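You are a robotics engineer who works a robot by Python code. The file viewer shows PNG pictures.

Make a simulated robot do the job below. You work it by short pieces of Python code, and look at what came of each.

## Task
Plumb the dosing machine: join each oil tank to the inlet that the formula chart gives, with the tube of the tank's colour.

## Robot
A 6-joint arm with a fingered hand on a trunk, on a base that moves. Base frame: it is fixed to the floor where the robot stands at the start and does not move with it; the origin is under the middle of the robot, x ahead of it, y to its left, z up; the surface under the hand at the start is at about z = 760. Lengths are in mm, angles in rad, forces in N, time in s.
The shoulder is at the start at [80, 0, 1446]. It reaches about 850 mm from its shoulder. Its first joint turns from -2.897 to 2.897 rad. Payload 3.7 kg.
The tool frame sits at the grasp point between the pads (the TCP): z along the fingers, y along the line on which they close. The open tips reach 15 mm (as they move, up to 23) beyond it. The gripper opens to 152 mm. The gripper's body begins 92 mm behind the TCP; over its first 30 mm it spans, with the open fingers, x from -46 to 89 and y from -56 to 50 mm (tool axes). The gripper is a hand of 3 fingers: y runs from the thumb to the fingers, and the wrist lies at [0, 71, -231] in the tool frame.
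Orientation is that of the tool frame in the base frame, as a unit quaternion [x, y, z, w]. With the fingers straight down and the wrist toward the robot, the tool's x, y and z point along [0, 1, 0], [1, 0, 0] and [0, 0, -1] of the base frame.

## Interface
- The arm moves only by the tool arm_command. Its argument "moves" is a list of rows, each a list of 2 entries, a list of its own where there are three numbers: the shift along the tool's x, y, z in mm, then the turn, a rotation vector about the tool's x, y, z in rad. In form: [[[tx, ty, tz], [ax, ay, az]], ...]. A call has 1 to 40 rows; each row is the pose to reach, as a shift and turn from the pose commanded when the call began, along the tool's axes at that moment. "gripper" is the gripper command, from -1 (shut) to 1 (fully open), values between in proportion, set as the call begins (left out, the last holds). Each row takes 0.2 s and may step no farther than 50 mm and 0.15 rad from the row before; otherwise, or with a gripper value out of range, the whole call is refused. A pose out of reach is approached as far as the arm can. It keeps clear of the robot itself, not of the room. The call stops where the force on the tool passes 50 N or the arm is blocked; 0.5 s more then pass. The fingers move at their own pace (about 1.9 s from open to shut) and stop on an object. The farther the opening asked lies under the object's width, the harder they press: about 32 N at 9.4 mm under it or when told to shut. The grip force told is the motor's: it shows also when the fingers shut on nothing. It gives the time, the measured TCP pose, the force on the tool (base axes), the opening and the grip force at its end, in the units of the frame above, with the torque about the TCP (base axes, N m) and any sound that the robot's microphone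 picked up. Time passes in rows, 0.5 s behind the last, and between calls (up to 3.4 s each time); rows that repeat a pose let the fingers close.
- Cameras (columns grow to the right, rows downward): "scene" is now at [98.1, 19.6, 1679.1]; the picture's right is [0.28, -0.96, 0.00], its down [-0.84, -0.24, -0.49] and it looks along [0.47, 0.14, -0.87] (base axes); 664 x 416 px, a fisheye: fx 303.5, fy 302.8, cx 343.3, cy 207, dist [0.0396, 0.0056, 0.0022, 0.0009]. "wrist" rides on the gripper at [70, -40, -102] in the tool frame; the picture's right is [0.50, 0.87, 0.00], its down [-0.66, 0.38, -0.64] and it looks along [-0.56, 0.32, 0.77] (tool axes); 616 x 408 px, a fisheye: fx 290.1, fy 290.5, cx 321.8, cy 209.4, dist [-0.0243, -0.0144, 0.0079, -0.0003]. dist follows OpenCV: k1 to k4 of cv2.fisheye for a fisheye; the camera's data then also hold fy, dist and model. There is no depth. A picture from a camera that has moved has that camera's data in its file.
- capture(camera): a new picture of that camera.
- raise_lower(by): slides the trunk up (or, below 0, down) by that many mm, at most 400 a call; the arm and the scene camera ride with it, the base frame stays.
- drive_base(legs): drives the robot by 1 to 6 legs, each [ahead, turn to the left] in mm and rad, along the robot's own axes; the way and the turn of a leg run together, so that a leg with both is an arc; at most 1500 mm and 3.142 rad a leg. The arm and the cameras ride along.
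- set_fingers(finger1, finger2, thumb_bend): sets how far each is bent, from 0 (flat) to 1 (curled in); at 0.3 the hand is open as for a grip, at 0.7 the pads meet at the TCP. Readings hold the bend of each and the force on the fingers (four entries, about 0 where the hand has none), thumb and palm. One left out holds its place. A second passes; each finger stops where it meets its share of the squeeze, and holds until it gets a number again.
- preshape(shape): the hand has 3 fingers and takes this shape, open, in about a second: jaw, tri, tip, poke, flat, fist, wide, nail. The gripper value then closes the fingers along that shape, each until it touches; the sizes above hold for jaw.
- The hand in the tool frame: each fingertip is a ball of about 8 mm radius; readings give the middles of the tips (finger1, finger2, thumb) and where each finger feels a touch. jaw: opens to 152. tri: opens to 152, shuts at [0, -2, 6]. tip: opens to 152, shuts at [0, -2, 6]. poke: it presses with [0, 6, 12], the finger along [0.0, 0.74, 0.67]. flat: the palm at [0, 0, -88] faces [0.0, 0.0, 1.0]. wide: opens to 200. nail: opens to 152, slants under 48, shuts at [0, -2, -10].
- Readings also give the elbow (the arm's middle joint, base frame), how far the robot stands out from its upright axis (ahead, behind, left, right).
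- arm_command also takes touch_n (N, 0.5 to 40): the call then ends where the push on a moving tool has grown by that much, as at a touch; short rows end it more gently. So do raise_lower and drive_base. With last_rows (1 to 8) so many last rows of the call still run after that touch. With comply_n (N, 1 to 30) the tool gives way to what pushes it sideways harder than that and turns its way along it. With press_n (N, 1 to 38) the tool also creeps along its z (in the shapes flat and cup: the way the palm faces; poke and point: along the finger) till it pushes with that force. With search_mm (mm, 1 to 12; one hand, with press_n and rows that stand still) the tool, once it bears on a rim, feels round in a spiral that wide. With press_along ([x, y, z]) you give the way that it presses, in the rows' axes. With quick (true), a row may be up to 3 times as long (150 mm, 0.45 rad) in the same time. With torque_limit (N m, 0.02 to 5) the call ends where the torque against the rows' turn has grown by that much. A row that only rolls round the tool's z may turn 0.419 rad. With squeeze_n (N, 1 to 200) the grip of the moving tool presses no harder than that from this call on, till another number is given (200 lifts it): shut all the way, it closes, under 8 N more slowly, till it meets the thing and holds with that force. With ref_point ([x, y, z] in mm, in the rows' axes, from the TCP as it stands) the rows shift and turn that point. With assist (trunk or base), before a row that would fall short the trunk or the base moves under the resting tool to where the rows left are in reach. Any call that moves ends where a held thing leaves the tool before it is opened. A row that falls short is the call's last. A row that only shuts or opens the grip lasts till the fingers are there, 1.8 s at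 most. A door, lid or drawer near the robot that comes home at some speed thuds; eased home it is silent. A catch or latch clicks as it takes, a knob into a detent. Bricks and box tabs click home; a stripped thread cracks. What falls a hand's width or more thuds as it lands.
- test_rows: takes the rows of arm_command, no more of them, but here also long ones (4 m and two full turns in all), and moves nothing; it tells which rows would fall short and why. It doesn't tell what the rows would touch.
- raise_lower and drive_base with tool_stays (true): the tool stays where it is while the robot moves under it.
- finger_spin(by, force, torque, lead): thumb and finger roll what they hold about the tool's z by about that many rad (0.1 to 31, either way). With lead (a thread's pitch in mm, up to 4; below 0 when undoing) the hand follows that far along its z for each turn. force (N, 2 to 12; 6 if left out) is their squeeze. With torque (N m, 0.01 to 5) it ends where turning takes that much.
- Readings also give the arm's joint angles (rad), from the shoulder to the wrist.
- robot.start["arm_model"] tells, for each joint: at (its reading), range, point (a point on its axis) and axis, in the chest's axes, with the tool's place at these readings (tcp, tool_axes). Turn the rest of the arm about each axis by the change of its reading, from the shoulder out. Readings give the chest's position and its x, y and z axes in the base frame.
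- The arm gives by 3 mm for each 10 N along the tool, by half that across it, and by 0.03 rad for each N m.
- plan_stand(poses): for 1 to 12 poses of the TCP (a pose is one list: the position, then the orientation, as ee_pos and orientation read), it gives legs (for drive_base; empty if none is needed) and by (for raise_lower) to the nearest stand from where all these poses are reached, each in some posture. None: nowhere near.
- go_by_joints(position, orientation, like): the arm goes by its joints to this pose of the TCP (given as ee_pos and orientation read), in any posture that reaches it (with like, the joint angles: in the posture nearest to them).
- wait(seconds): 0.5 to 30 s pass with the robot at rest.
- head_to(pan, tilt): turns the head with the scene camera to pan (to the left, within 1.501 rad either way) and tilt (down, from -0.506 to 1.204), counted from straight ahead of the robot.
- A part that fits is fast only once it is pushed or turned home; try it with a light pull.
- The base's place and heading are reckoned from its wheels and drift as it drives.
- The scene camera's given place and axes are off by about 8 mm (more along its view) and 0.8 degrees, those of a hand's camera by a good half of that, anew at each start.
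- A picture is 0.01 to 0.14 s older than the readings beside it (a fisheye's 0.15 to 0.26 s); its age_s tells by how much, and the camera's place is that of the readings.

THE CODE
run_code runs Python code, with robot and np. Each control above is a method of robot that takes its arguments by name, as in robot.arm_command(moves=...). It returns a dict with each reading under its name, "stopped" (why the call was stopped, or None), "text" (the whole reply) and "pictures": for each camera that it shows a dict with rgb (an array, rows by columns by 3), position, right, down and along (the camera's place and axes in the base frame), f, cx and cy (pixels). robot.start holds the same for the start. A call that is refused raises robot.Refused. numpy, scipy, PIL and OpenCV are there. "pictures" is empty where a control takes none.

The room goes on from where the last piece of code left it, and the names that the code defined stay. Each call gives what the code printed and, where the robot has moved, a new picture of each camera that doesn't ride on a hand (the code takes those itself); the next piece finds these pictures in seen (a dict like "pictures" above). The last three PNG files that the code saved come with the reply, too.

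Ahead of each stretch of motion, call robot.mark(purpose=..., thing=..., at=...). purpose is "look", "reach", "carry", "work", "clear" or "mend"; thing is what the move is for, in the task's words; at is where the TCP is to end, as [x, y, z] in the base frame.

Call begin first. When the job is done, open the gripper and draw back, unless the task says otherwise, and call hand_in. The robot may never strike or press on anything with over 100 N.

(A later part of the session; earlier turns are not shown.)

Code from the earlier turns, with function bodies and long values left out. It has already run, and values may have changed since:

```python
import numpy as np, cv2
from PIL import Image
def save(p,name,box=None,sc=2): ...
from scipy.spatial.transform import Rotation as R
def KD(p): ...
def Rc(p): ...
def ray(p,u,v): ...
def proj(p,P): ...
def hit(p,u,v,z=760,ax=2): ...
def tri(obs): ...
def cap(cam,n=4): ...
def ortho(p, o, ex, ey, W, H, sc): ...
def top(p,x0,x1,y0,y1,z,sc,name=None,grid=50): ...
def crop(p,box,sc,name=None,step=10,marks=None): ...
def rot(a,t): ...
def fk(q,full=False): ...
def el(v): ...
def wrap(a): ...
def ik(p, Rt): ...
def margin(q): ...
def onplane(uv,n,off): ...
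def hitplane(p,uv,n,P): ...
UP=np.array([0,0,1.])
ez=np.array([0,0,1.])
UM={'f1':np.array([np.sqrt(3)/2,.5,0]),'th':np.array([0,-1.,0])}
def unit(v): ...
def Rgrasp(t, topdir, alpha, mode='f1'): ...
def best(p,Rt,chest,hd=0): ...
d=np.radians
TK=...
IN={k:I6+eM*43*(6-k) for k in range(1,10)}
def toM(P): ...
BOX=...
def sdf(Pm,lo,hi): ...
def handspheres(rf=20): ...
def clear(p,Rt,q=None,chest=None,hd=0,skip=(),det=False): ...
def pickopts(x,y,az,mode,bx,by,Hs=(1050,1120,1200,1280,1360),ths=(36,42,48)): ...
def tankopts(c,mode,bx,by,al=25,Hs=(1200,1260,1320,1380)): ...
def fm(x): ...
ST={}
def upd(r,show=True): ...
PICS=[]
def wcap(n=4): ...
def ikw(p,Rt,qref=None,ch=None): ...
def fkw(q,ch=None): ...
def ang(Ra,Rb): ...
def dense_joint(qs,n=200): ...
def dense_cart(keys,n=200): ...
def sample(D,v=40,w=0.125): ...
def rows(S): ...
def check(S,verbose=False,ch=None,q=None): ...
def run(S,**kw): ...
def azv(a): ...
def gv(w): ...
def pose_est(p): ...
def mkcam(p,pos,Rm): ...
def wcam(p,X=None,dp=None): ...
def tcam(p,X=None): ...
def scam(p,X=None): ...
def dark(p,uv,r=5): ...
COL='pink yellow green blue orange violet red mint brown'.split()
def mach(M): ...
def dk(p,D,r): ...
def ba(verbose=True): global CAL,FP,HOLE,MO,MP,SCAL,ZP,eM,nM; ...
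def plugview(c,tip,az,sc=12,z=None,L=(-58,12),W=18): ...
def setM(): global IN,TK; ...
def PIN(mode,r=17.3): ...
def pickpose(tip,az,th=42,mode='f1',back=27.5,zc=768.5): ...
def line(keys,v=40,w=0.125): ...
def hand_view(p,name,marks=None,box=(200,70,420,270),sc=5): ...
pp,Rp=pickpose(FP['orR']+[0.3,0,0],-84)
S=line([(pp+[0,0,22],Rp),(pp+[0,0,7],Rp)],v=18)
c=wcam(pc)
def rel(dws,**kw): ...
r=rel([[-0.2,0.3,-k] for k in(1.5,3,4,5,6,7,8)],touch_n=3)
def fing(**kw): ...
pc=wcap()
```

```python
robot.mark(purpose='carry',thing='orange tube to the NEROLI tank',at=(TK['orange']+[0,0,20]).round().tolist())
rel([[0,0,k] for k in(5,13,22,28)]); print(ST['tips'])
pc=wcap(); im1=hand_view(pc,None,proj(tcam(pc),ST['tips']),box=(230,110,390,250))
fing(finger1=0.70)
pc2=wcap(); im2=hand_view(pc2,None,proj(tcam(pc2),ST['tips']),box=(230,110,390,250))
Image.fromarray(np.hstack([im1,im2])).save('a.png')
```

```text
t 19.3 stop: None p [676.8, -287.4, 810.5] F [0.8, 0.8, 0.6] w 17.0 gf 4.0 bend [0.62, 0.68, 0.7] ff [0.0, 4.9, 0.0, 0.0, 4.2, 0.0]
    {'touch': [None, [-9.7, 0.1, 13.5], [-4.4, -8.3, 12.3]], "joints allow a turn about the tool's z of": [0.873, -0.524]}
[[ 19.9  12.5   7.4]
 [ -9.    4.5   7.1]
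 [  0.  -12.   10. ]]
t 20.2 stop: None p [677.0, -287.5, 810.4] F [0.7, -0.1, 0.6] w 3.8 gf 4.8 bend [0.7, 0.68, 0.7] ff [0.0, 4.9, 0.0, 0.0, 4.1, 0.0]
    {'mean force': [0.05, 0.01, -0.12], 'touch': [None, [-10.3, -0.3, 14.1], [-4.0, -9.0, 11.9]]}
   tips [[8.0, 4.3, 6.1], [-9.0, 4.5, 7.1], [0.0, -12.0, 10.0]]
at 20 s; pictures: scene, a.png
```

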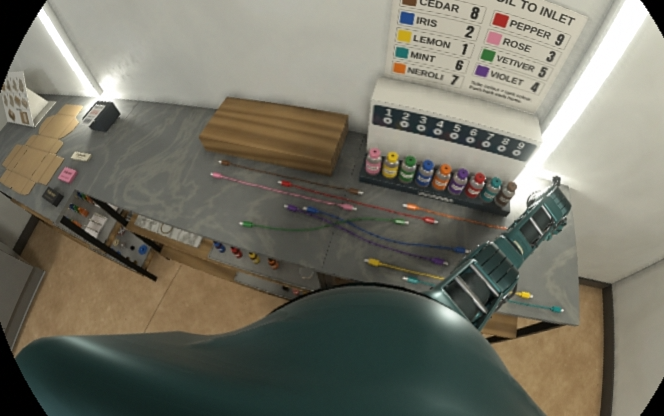

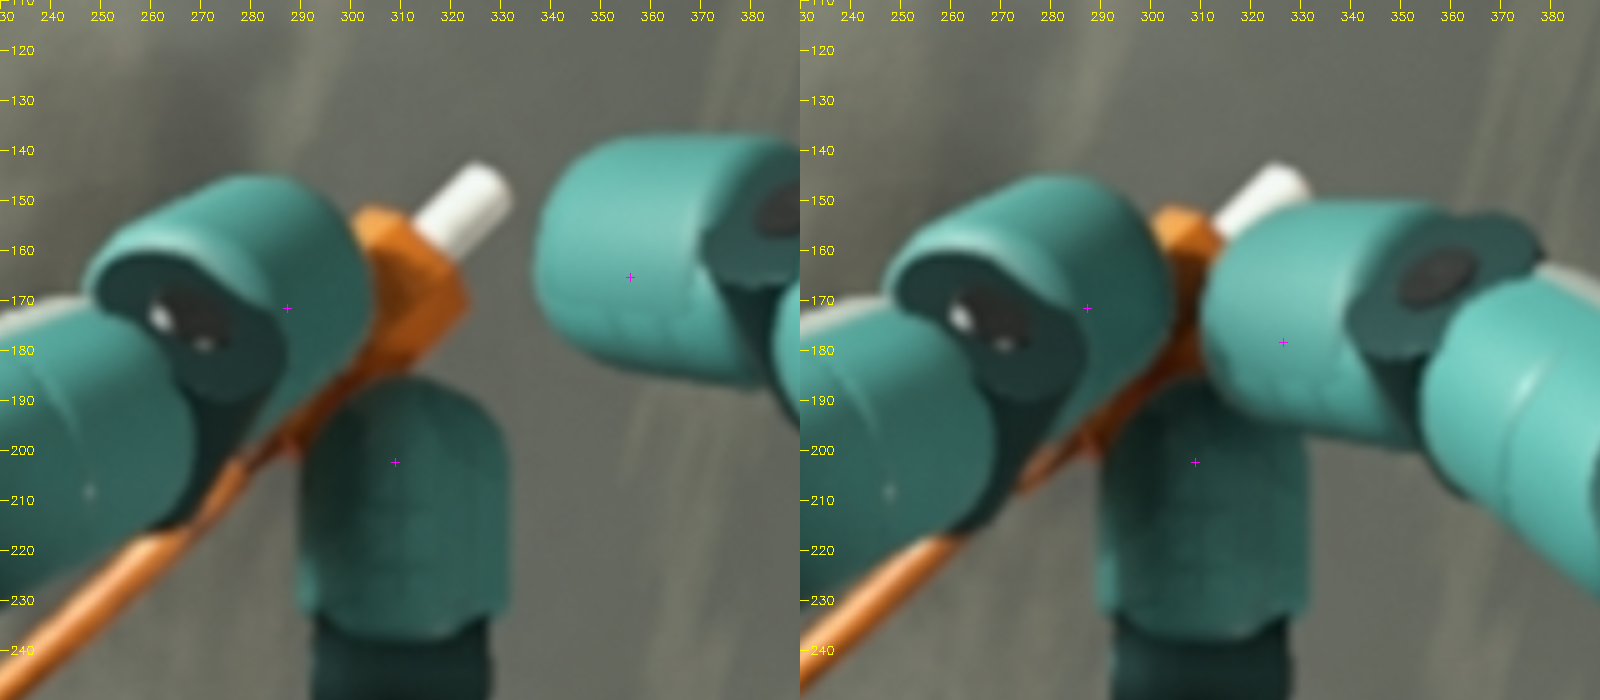

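```python
psx=cap('scene',6); sc_=scam(psx); u,v=proj(sc_,ST['p']); 
a=crop(psx,(int(u)-40,int(v)-35,int(u)+40,int(v)+35),10,None,10,proj(sc_,ST['tips']@ST['R'].T+ST['p']))
def plug_model(tip,t,roll=0):
    # tip = feature point 3.3 mm behind the stem's end
    t=unit(t); a=unit(np.cross(t,[0.3,0.5,0.1])); b=np.cross(t,a); segs=[]
    def ring(s,r,n,ph=0): return [tip+t*s+r*(a*np.cos(ph+2*np.pi*k/n)+b*np.sin(ph+2*np.pi*k/n)) for k in range(n)]
    for s,r,n in[(3.3,2.6,16),(2.3,3.2,16),(-8.7,3.2,16),(-8.7,7,6),(-33,7,6),(-42,2.3,12)]:
        P=ring(s,r,n,roll); segs+=[(P[k],P[(k+1)%n]) for k in range(n)]
    A=ring(-8.7,7,6,roll);B=ring(-33,7,6,roll); segs+=list(zip(A,B))
    return np.array(segs)
def draw_plug(im,c,tip,t,box,sc,roll=0,col=(255,0,255)):
    uv=(proj(c,plug_model(tip,t,roll))-box[:2])*sc
    for s in uv: cv2.line(im,tuple(s[0].round().astype(int).tolist()),tuple(s[1].round().astype(int).tolist()),col,1,cv2.LINE_AA)
    return im
ct=tcam(pc); u_=UM['f1']; s_=np.cross(ez,u_)
dd=ray(ct,325.5,149.9)
for L in(150,155,160,165):
    P=ct['position']+dd*L; print(L,'u,s,z',P@u_,P@s_,P[2],'scene',proj(sc_,ST['R']@P+ST['p']))
p_t=PICS[-4]; print('on table',np.linalg.norm(wcam(p_t)['position']-FP['orR']))
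box=np.array((260,125,350,215)); b=crop(pc,box,8); P=hitplane(ct,(325.5,149.9),s_,np.zeros(3)); Q=hitplane(ct,(276,204),s_,np.zeros(3)); print(P@u_,P[2],Q@u_,Q[2],np.degrees(np.arccos(unit(P-Q)[2])))
draw_plug(b,ct,P,P-Q,box,8)
c=crop(p_t,box,8); draw_plug(c,wcam(p_t),hit(wcam(p_t),320.9,156.2,ZP),azv(-84),box,8,0.3)
Image.fromarray(a).save('a.png'); Image.fromarray(np.hstack([b,c])).save('b.png')
```

```text
150 u,s,z 9.869812432614092 -2.1751175550293245 29.170290733895797 scene [553.948 233.059]
155 u,s,z 8.728422303211007 -0.06108575697981352 33.5552762674337 scene [553.828 234.434]
160 u,s,z 7.5870321738079145 2.052946041069701 37.940261800971626 scene [553.706 235.801]
165 u,s,z 6.445642044404822 4.166977839119215 42.32524733450953 scene [553.583 237.159]
on table 153.49701606447462
8.695441399078813 33.68198210076548 -19.162279449493035 5.29792712057899 44.46381771233869
at 20 s; pictures: a.png, b.png
```

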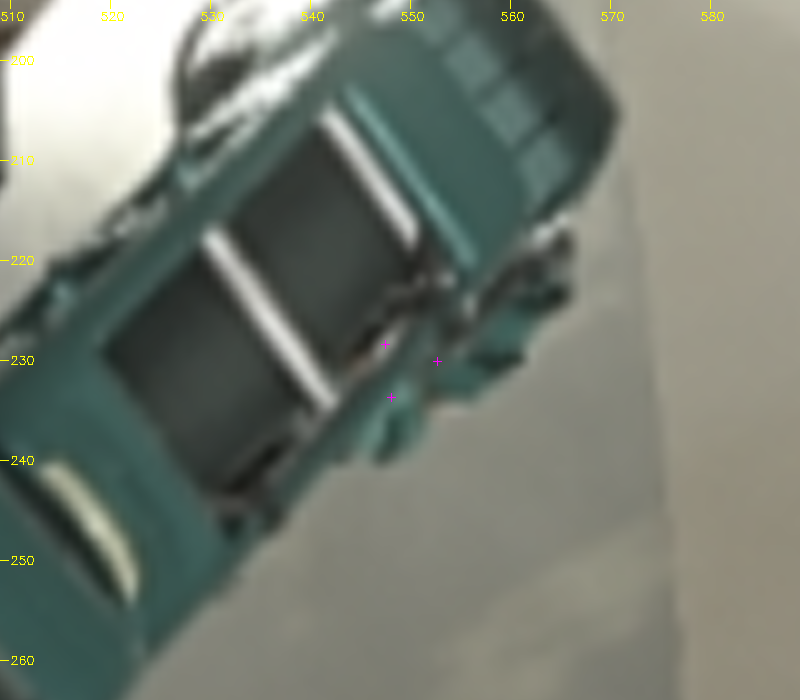

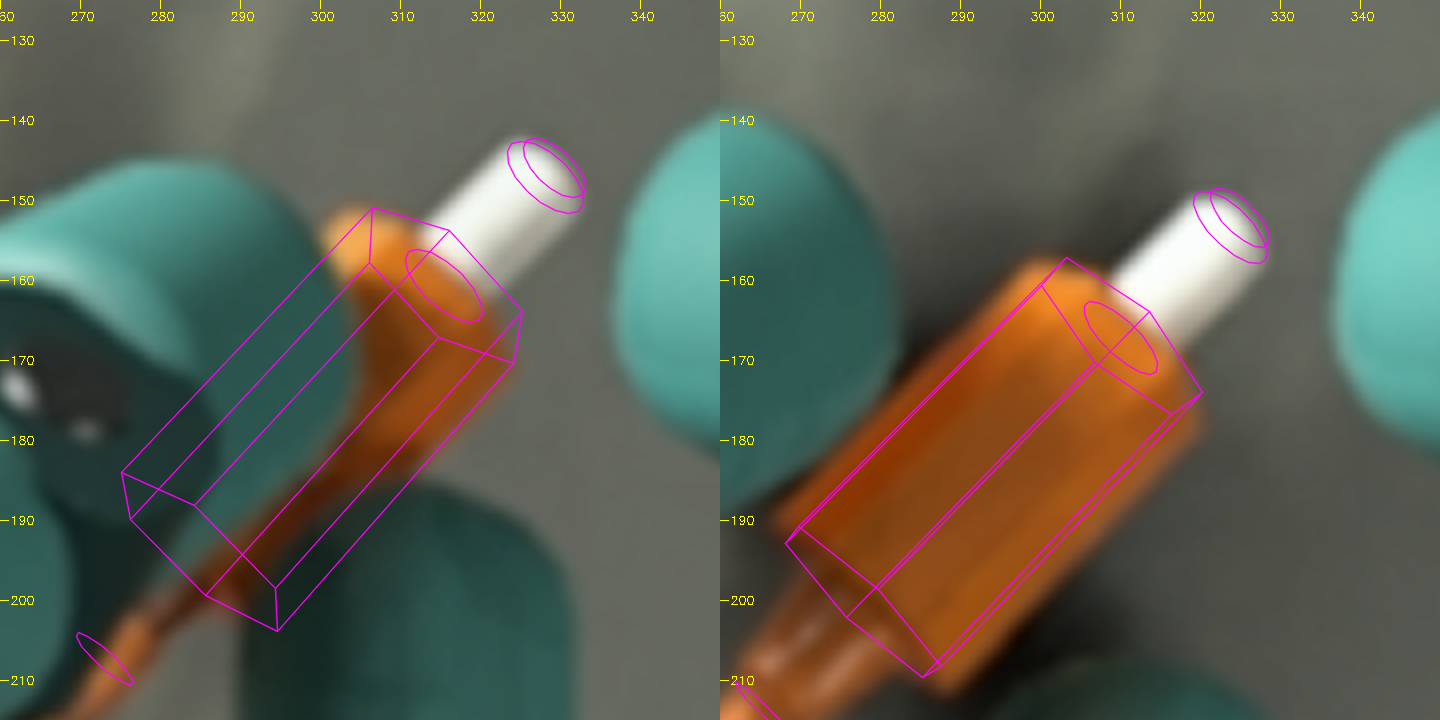

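```python
fing(finger2=0.80,thumb_bend=0.80)
pc3=wcap(); hand_view(pc3,'a.png',proj(tcam(pc3),ST['tips']),box=(230,110,390,250))
```

```text
t 21.1 stop: None p [677.0, -287.5, 810.4] F [-1.8, -0.3, 0.0] w 0.2 gf 14.0 bend [0.7, 0.67, 0.7] ff [0.1, 14.0, 0.0, 0.0, 14.4, 0.0]
    {'mean force': [-0.36, 0.03, -0.15], 'touch': [None, [-10.1, 2.0, 11.2], [-4.6, -8.5, 12.9]]}
   tips [[8.0, 4.3, 6.1], [-10.0, 6.8, 7.9], [0.4, -7.9, 5.6]]
at 21 s; pictures: scene, a.png
```

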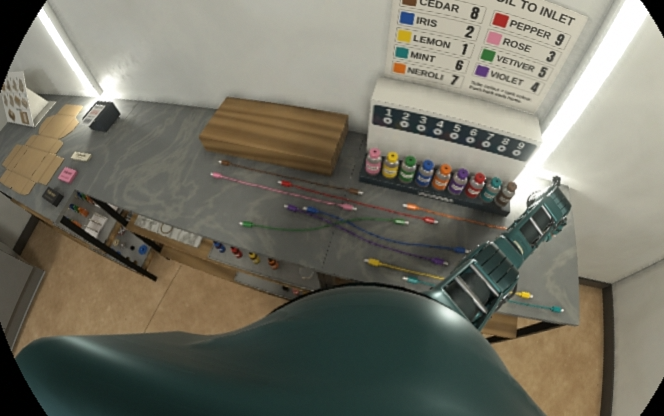

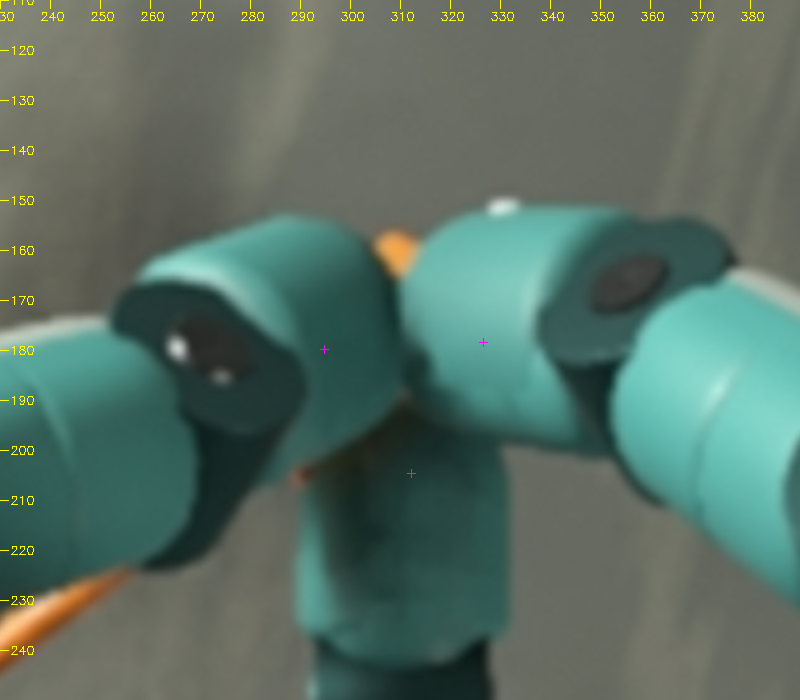

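```python
ct=tcam(pc3); P=hitplane(ct,(330.5,157),s_,np.zeros(3)); print(P@u_,P[2],ST['R']@P+ST['p'])
cont=np.array([-7.4,-3.2,12]); cw=ST['R']@cont+ST['p']; print(cw)
robot.mark(purpose='mend',thing='orange plug, deeper grip',at=(ST['p']-[0,0,27]).round().tolist())
dz=cw[2]-771.5
rel([[0,0,-dz*k] for k in(.3,.7,.92,1)])
fing(finger1=0.62,finger2=0.63,thumb_bend=0.63)
pc=wcap(); c=wcam(pc); hand_view(pc,'a.png',proj(tcam(pc),ST['tips'])); print(ST['tips']@ST['R'].T+ST['p'])
```

```text
11.448857448805503 23.753573468432208 [ 679.585 -311.765  800.409]
[ 676.275 -289.668  796.125]
t 22.2 stop: None p [676.2, -287.8, 786.5] F [-0.9, 0.2, 0.3] w 0.2 gf 14.1 bend [0.7, 0.67, 0.7] ff [0.0, 14.0, 0.0, 0.0, 14.4, 0.0]
    {'touch': [None, [-9.1, 2.9, 11.1], [-4.2, -8.2, 13.8]], "joints allow a turn about the tool's z of": [0.698, -0.349]}
t 23.4 stop: None p [676.0, -287.6, 786.3] F [0.0, -0.1, -0.5] w 24.0 gf 0.1 bend [0.62, 0.63, 0.63] ff [0.0, 0.1, 0.0, 0.1, 0.1, 0.0]
    {'mean force': [0.3, 0.03, 0.01]}
   tips [[20.4, 11.7, 6.0], [-18.3, 10.9, 7.2], [0.4, -22.0, 5.6]]
[[ 678.377 -308.959  797.578]
 [ 657.186 -286.692  774.022]
 [ 694.68  -281.403  774.978]]
at 23 s; pictures: scene, a.png
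```

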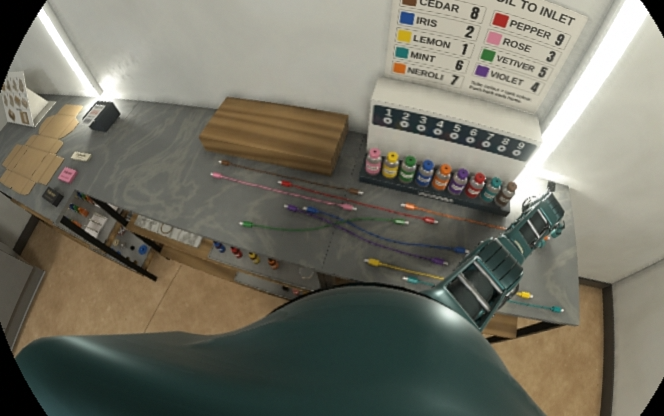

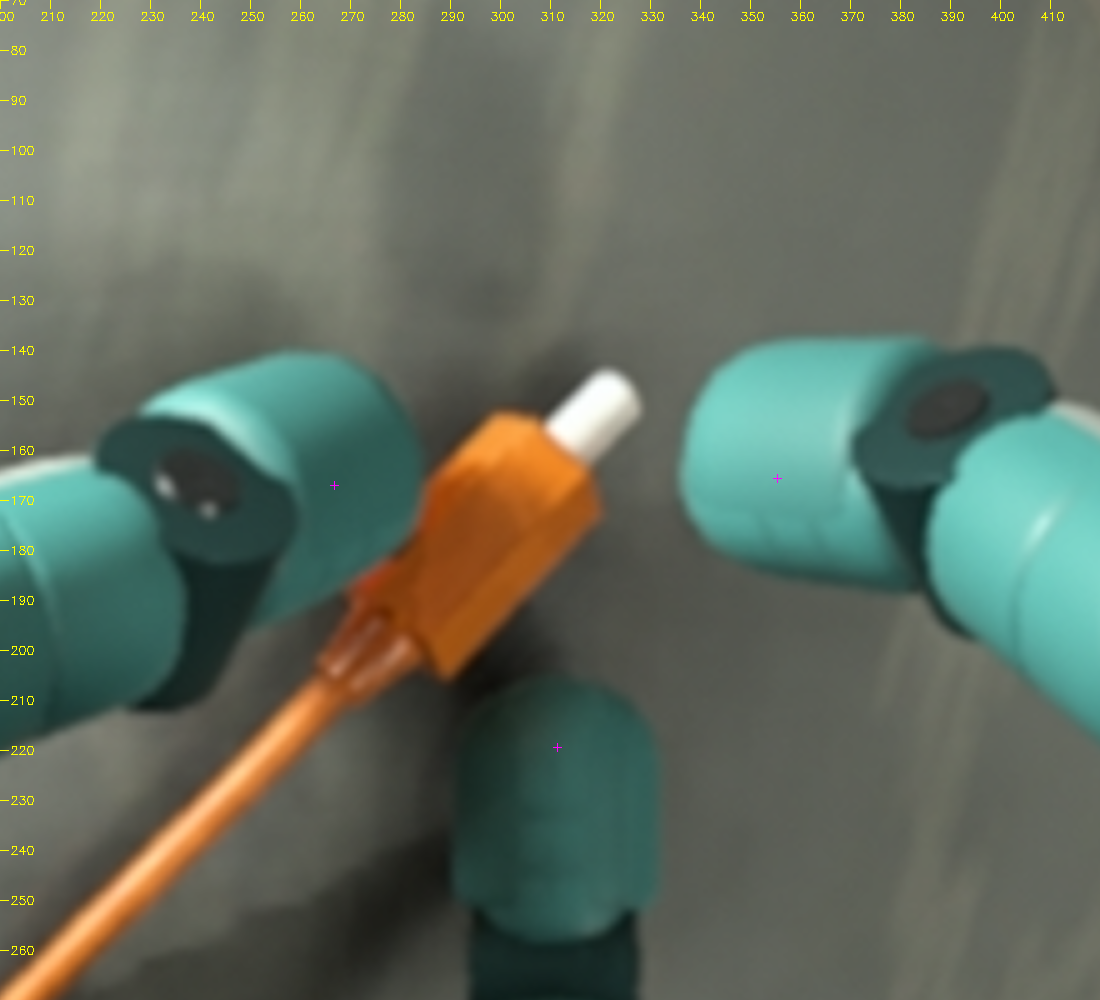

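```python
ZP=766.3
def tableplug(p,uv_tip,uv_rear,z=None):
    c=wcam(p); A=hit(c,*uv_tip,z or ZP); B=hit(c,*uv_rear,z or ZP); return A,np.degrees(np.arctan2((A-B)[1],(A-B)[0])),np.linalg.norm(A-B)
tip,az,L=tableplug(pc,(321,150.7),(266.5,206)); print(tip,az,L)
Image.fromarray(plugview(wcam(pc),tip,az)).save('a.png')
def PIN(mode,r=20): return -0.5*r*UM[mode]+6.5*ez
pp,Rp=pickpose(tip,az,55,'f1',30,770.3); print(pp,clear(pp,Rp,det=True))
S=line([(pp+[0,0,3],Rp)],v=10,w=0.07); check(S)
```

```text
[ 679.459 -314.063  766.3  ] -84.10623221107554 41.126392020765444
[ 676.42  -284.631  782.22 ] {'table': (np.float64(14.7), 5), 'body': (np.float64(59.8), 39), 'plate': (np.float64(28.4), 23), 'tanks': (np.float64(11.2), 36), 'caps': (np.float64(19.5), 36), 'wood': (np.float64(454.3), 43), 'wall': (np.float64(151.5), 39)}
rows 5 margin 0.64 clear 11.2 dq 0.07 q end [ 0.604  0.703  0.     0.743 -0.038 -0.655  1.701]
at 23 s; pictures: a.png
```

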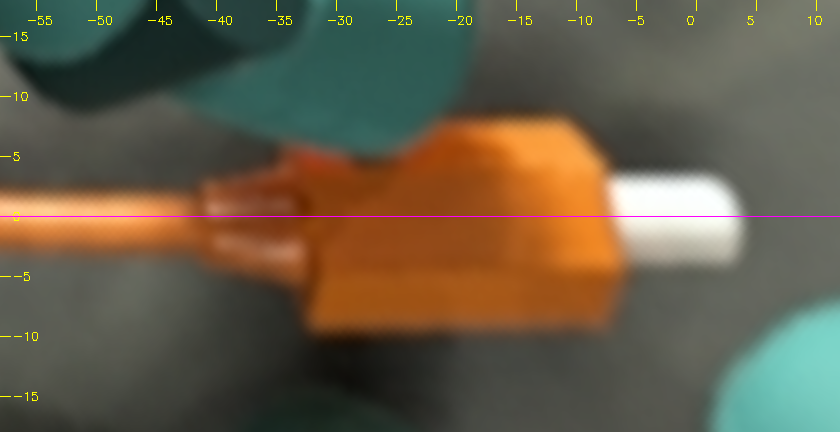

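```python
robot.mark(purpose='reach',thing='orange tube, right plug',at=pp.round().tolist())
run(S,gripper=gv(24))
pc=wcap(); t_,R_=pose_est(pc); print(t_-pp)
e=(pp-t_)*[1,1,0]
r=rel([e+[0,0,-k] for k in(1,2,3,4,5,6)],touch_n=2)
print(ST['tips'],ST['tips']@ST['R'].T+ST['p'])
pc=wcap(); hand_view(pc,'a.png',proj(tcam(pc),ST['tips'])); print(pose_est(pc)[0]-pp)
```

```text
t 24.7 stop: None p [676.1, -284.9, 784.9] F [0.3, 0.1, 1.6] w 24.0 gf 0.2 bend [0.64, 0.64, 0.64] ff [0.1, 0.0, 0.0, 0.0, 0.1, 0.0]
    {"joints allow a turn about the tool's z of": [0.349, -0.524]}
[0.675 0.163 2.675]
t 26.5 stop: stopped in row 6: the force on the tool changed by as much as was asked; the commanded pose now lies on the row's line, as far along as the tool got p [677.6, -284.1, 780.7] F [-0.1, 0.6, 1.1] w 24.2 gf 0.0 bend [0.64, 0.64, 0.64] ff [0.0, 0.0, 0.0, 0.0, 1.0, 0.0]
    {'touch': [None, None, [-4.3, -21.1, 15.0]], "joints allow a turn about the tool's z of": [0.349, -0.524], 'stopped in row 6': "the force on the tool changed by as much as was asked; the commanded pose now lies on the row's line, as far along as the tool got"}
[[ 16.9  10.4   6.7]
 [-16.6  10.    6. ]
 [ -0.2 -19.8   6.1]] [[ 678.681 -300.935  793.113]
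 [ 660.765 -285.375  769.452]
 [ 694.565 -281.577  769.076]]
[ 1.211  0.506 -0.962]
at 27 s; pictures: scene, a.png
```

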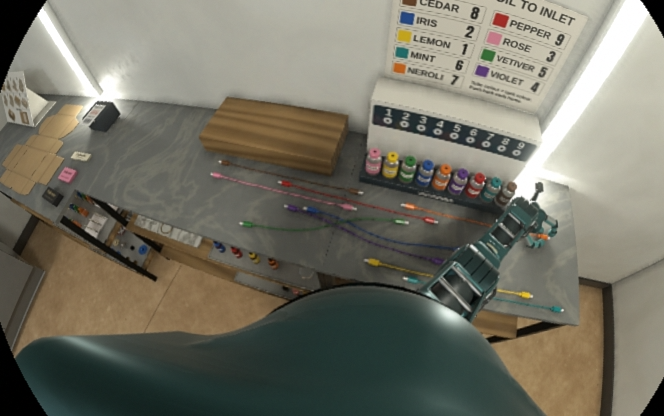

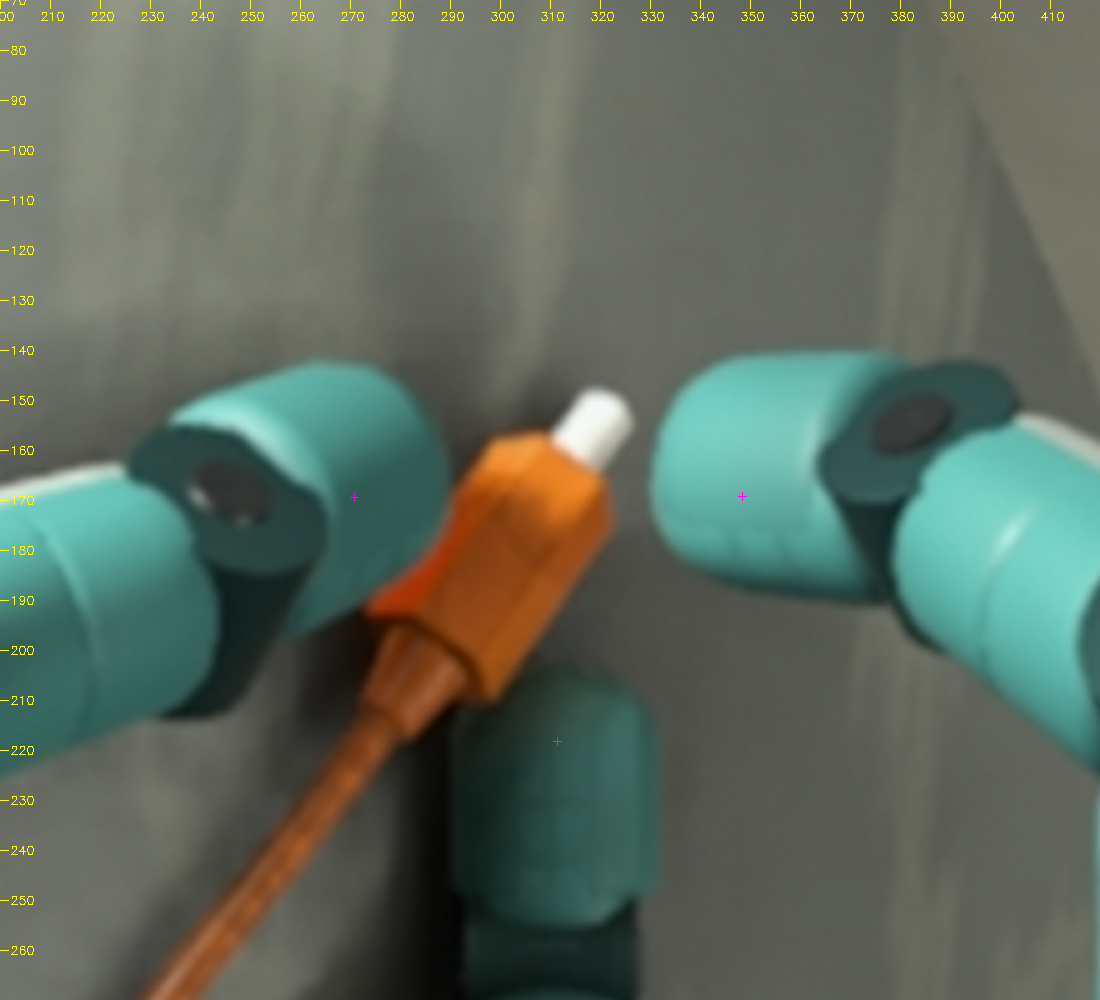

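```python
fing(finger2=0.71,thumb_bend=0.71)
pc=wcap(); hand_view(pc,'a.png',proj(tcam(pc),ST['tips'])); print(ST['tips']@ST['R'].T+ST['p'])
```

```text
t 27.6 stop: None p [677.3, -282.9, 781.4] F [-0.2, 0.5, 2.1] w 15.6 gf 8.2 bend [0.64, 0.68, 0.7] ff [0.1, 8.2, 0.0, 0.0, 8.2, 0.0]
    {'mean force': [-0.35, 0.47, 1.68], 'touch': [None, [-10.9, 0.5, 9.8], [-4.3, -10.5, 10.9]]}
   tips [[16.9, 10.4, 6.7], [-9.6, 6.1, 8.6], [0.1, -15.5, 9.1]]
[[ 678.381 -299.735  793.813]
 [ 667.752 -287.936  772.084]
 [ 691.101 -284.562  770.005]]
at 28 s; pictures: scene, a.png
```

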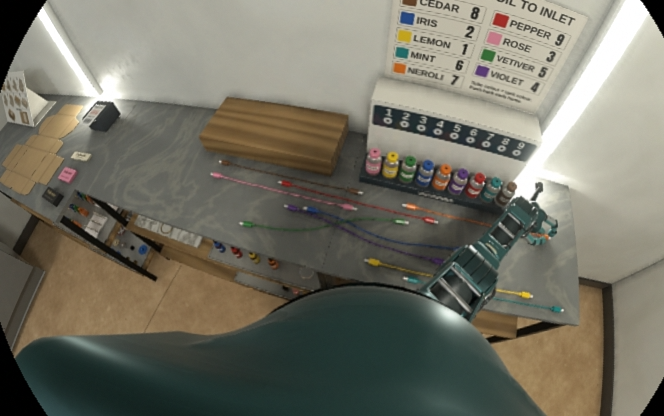

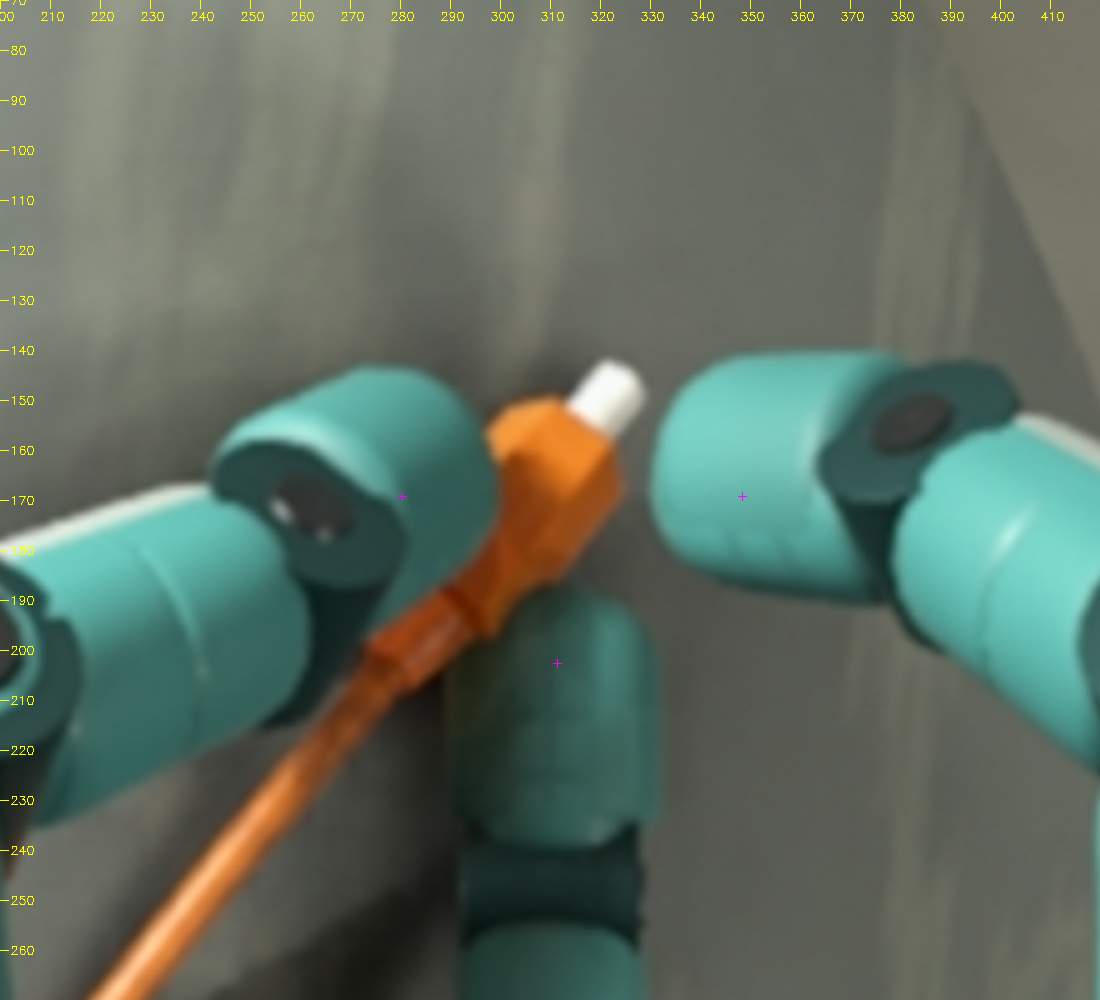

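```python
robot.mark(purpose='carry',thing='orange tube to the NEROLI tank',at=(TK['orange']+[0,0,20]).round().tolist())
rel([[0,0,k] for k in(5,13,22,28)]); print(ST['tips'])
pc=wcap(); hand_view(pc,'a.png',proj(tcam(pc),ST['tips']))
ct=tcam(pc)
```

```text
t 28.8 stop: None p [676.3, -285.3, 808.6] F [0.2, 0.4, 0.4] w 13.9 gf 6.1 bend [0.64, 0.68, 0.7] ff [0.0, 6.1, 0.0, 0.0, 5.5, 0.0]
    {'touch': [None, [-9.7, 0.2, 13.8], [-4.4, -9.3, 11.7]], "joints allow a turn about the tool's z of": [0.524, -0.698]}
[[ 16.9  10.4   6.7]
 [ -8.7   5.    7.9]
 [  0.7 -12.9   9.6]]
at 29 s; pictures: scene, a.png
```

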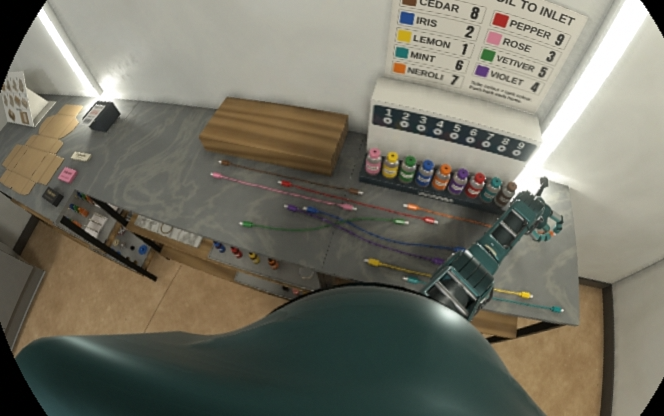

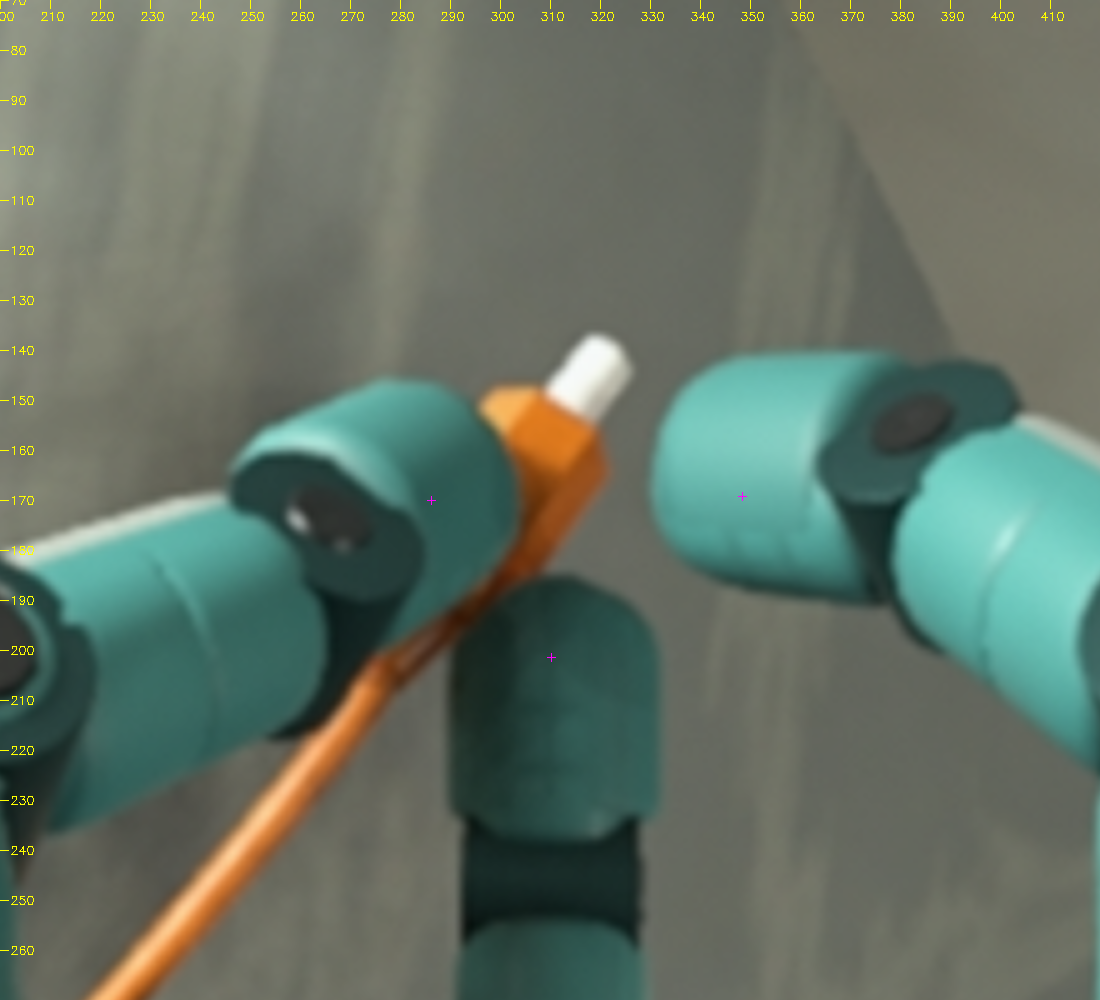

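```python
def plug_model(tip,t,roll=0):
    t=unit(t); a=unit(np.cross(t,[0.3,0.5,0.1])); b=np.cross(t,a); segs=[]
    def ring(s,r,n,ph=0): return [tip+t*s+r*(a*np.cos(ph+2*np.pi*k/n)+b*np.sin(ph+2*np.pi*k/n)) for k in range(n)]
    for s,r,n in[(3.3,2.5,16),(2.3,3.15,16),(-8.7,3.15,16),(-8.7,7.5,6),(-33,7.5,6),(-41.5,2.6,12)]:
        P=ring(s,r,n,roll); segs+=[(P[k],P[(k+1)%n]) for k in range(n)]
    A=ring(-8.7,7.5,6,roll);B=ring(-33,7.5,6,roll); segs+=list(zip(A,B))
    return np.array(segs)
box=np.array((255,125,345,225))
P=hitplane(ct,(319.7,143.0),s_,np.zeros(3)); Q=hitplane(ct,(276.5,205.5),s_,np.zeros(3)); print(P@u_,P[2],Q@u_,Q[2],np.degrees(np.arccos(unit(P-Q)[2])),np.linalg.norm(P-Q))
b=crop(pc,box,8); b2=draw_plug(b.copy(),ct,P,P-Q,box,8)
Image.fromarray(np.hstack([b,b2])).save('a.png')
psx=cap('scene',6); sc_=scam(psx); u,v=proj(sc_,ST['p']); 
crop(psx,(int(u)-140,int(v)-50,int(u)+40,int(v)+35),8,'b.png',10,proj(sc_,np.array([P])@ST['R'].T+ST['p']))
crop(pc,(0,0,616,408),2.2,'c.png',20)
c=wcam(pc)
```

```text
5.0492773386253775 45.240924220040824 -18.64591199243951 3.8506426929853603 29.79035865478639 47.69294918878387
at 29 s; pictures: a.png, b.png, c.png
```

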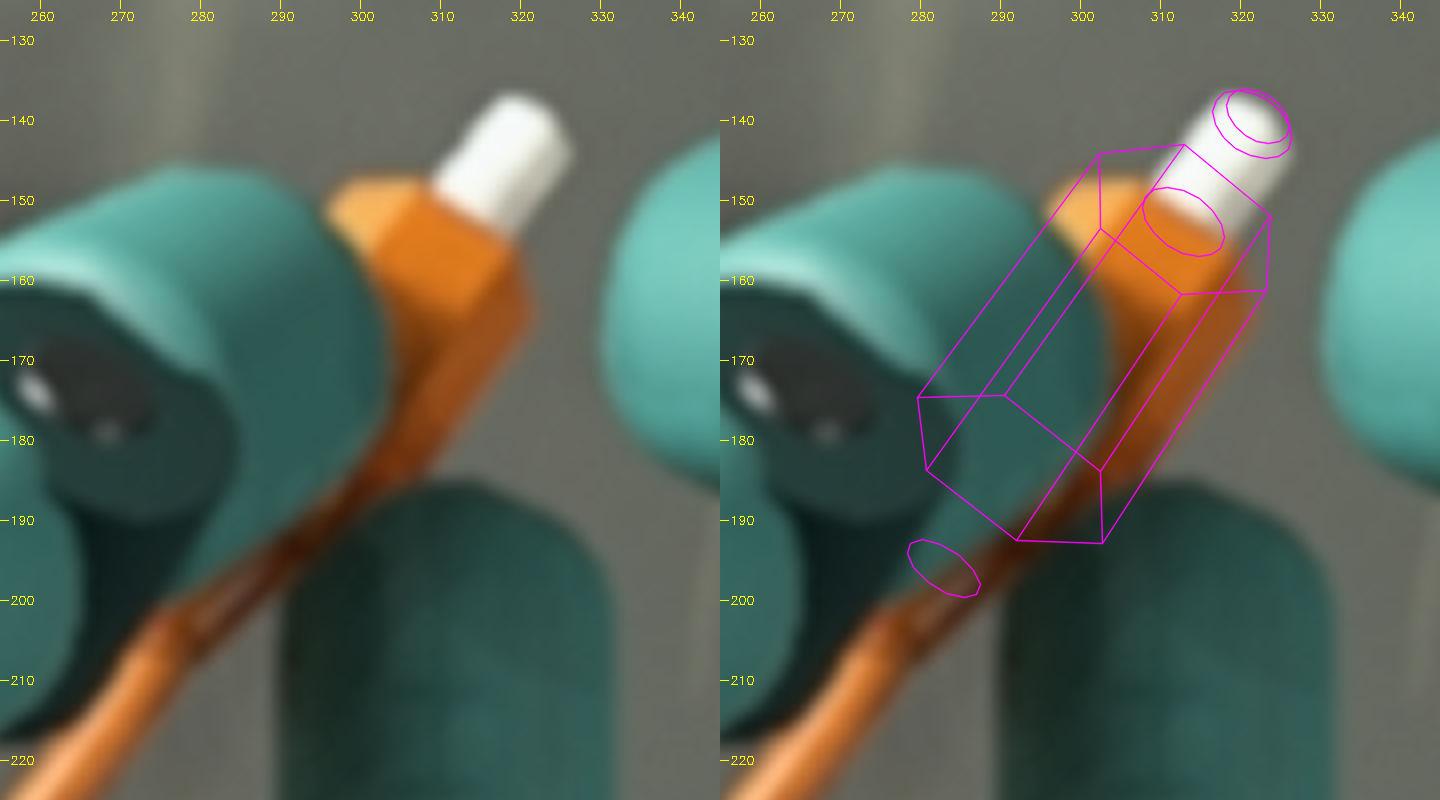

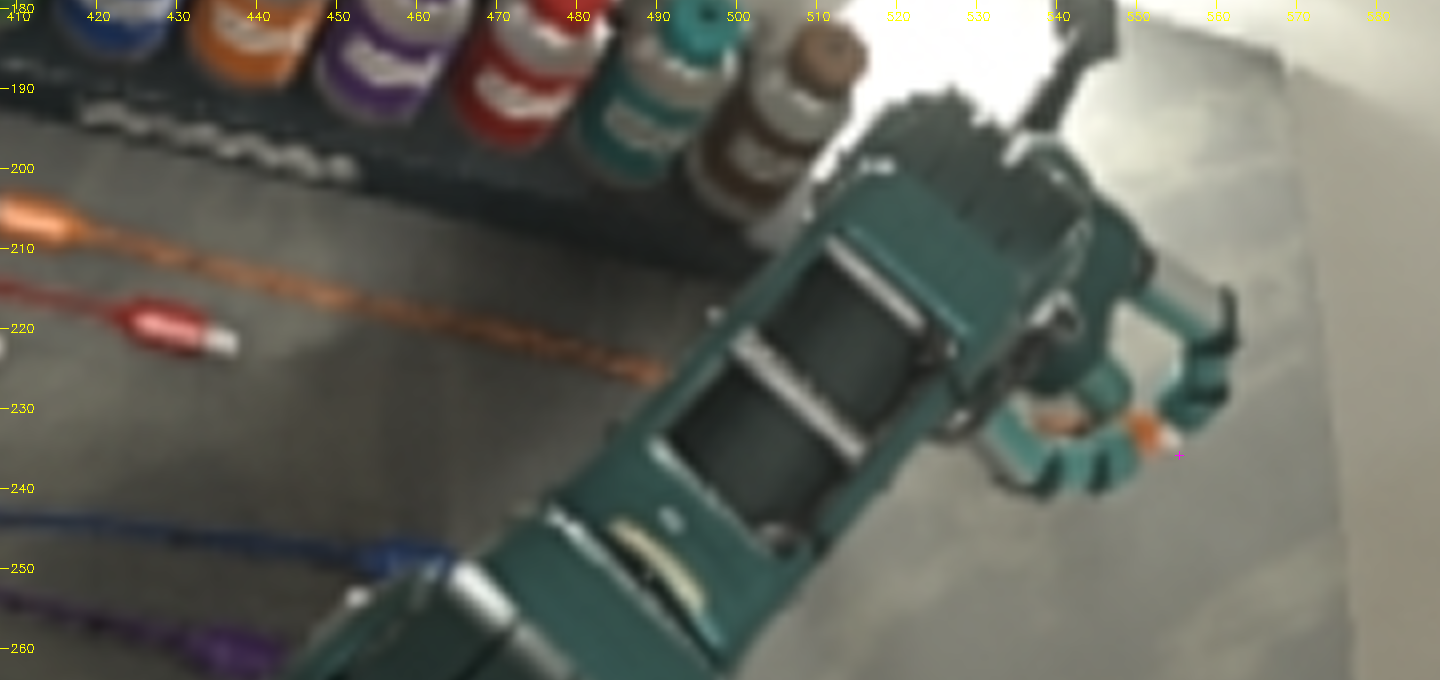

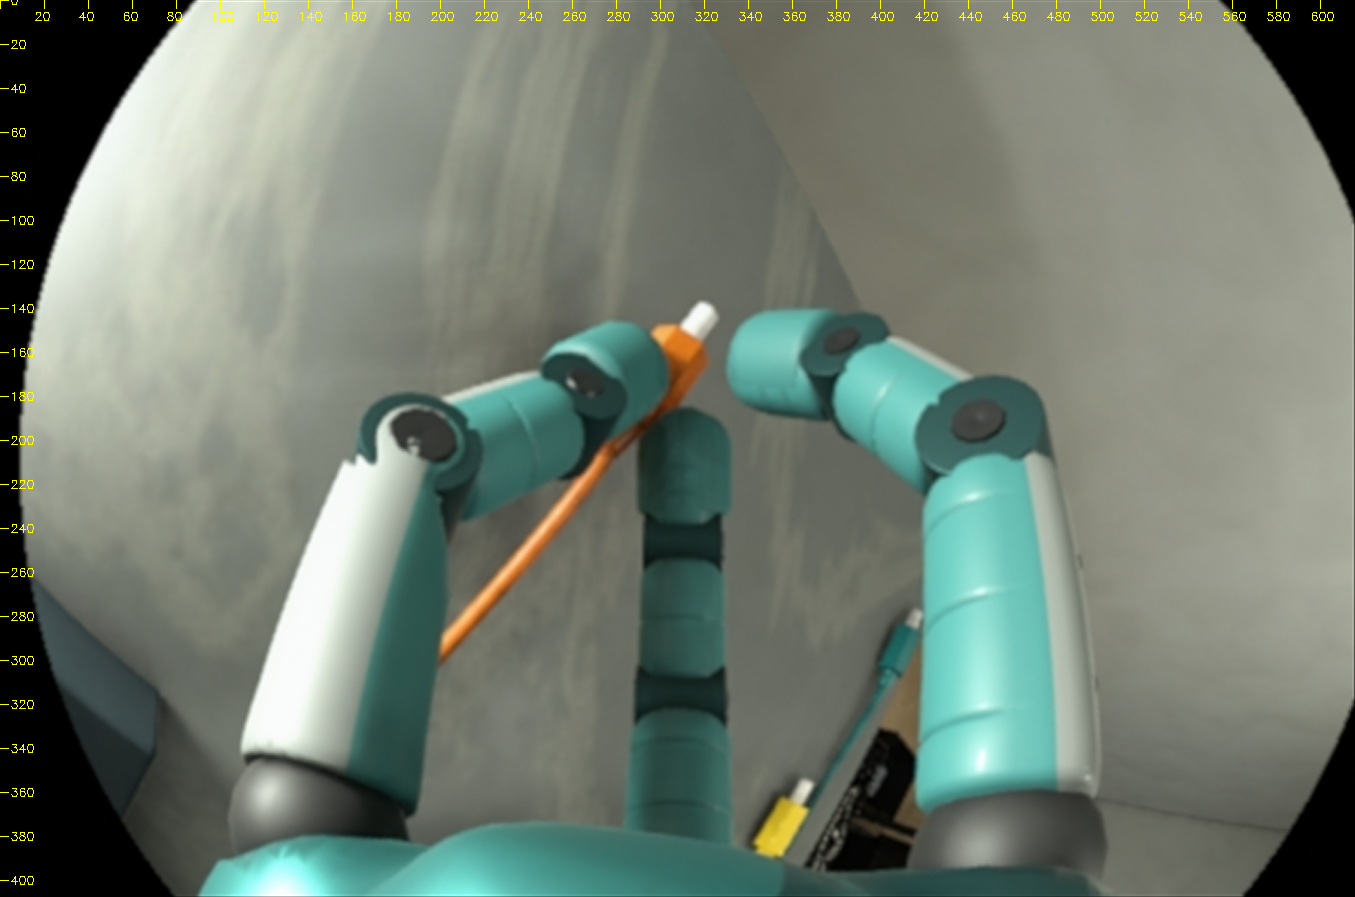

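```python
fing(finger2=0.77,thumb_bend=0.77)
pc=wcap(); psx=cap('scene',6); sc_=scam(psx); u,v=proj(sc_,ST['p'])
a=crop(pc,(255,125,345,225),8); b=crop(psx,(int(u)-15,int(v)-15,int(u)+21,int(v)+25),20,None,5)
Image.fromarray(np.hstack([a,b])).save('a.png')
R1=ST['R'].copy()
K=[(np.array([668,-295,930.]),R1),(np.array([620,-310,1080.]),R1),(np.array([565,-315,1175.]),R1)]
S=line(K,v=30); check(S)
for az in(240,248,255):
    Rt=Rgrasp(-UP,azv(az),d(33),'f1'); p=TK['orange']+[0,0,22]-Rt@PIN('f1',12); print(az,ikw(p,Rt),ikw(p+[0,0,40],Rt),clear(p,Rt,det=True))
```

```text
t 29.7 stop: None p [676.5, -285.4, 808.8] F [0.2, 0.2, -0.3] w 10.1 gf 15.7 bend [0.64, 0.66, 0.69] ff [0.0, 16.0, 0.0, 0.0, 16.1, 0.0]
    {'mean force': [-0.06, 0.32, -0.38], 'touch': [None, [-10.7, 2.2, 8.6], [-4.9, -7.6, 13.9]]}
   tips [[16.9, 10.4, 6.7], [-11.7, 6.7, 6.9], [0.1, -8.3, 4.2]]
rows 15 margin 0.0 clear 22.1 dq 0.11 q end [ 0.799  1.014  0.     1.782  0.127 -2.004  1.592]
240 [ 0.484  0.544  0.     1.516  0.723 -1.231  2.982] [ 0.484  0.592  0.     1.59   0.699 -1.324  3.066] {'table': (np.float64(130.1), 0), 'body': (np.float64(26.5), 12), 'plate': (np.float64(106.1), 0), 'tanks': (np.float64(35.2), 0), 'caps': (np.float64(19.5), 0), 'wood': (np.float64(306.7), 5), 'wall': (np.float64(136.5), 12)}
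248 [ 0.504  0.61   0.     1.392  0.84  -1.291  2.834] [ 0.504  0.654  0.     1.469  0.818 -1.373  2.925] {'table': (np.float64(130.1), 0), 'body': (np.float64(22.1), 12), 'plate': (np.float64(106.1), 0), 'tanks': (np.float64(35.1), 0), 'caps': (np.float64(18.4), 0), 'wood': (np.float64(309.6), 5), 'wall': (np.float64(132.1), 12)}
255 [ 0.514  0.676  0.     1.266  0.923 -1.347  2.706] [ 0.514  0.715  0.     1.348  0.905 -1.42   2.803] {'table': (np.float64(130.1), 0), 'body': (np.float64(9.9), 39), 'plate': (np.float64(106.1), 0), 'tanks': (np.float64(35.1), 0), 'caps': (np.float64(18.1), 0), 'wood': (np.float64(312.2), 5), 'wall': (np.float64(119.9), 39)}
at 30 s; pictures: scene, a.png
```

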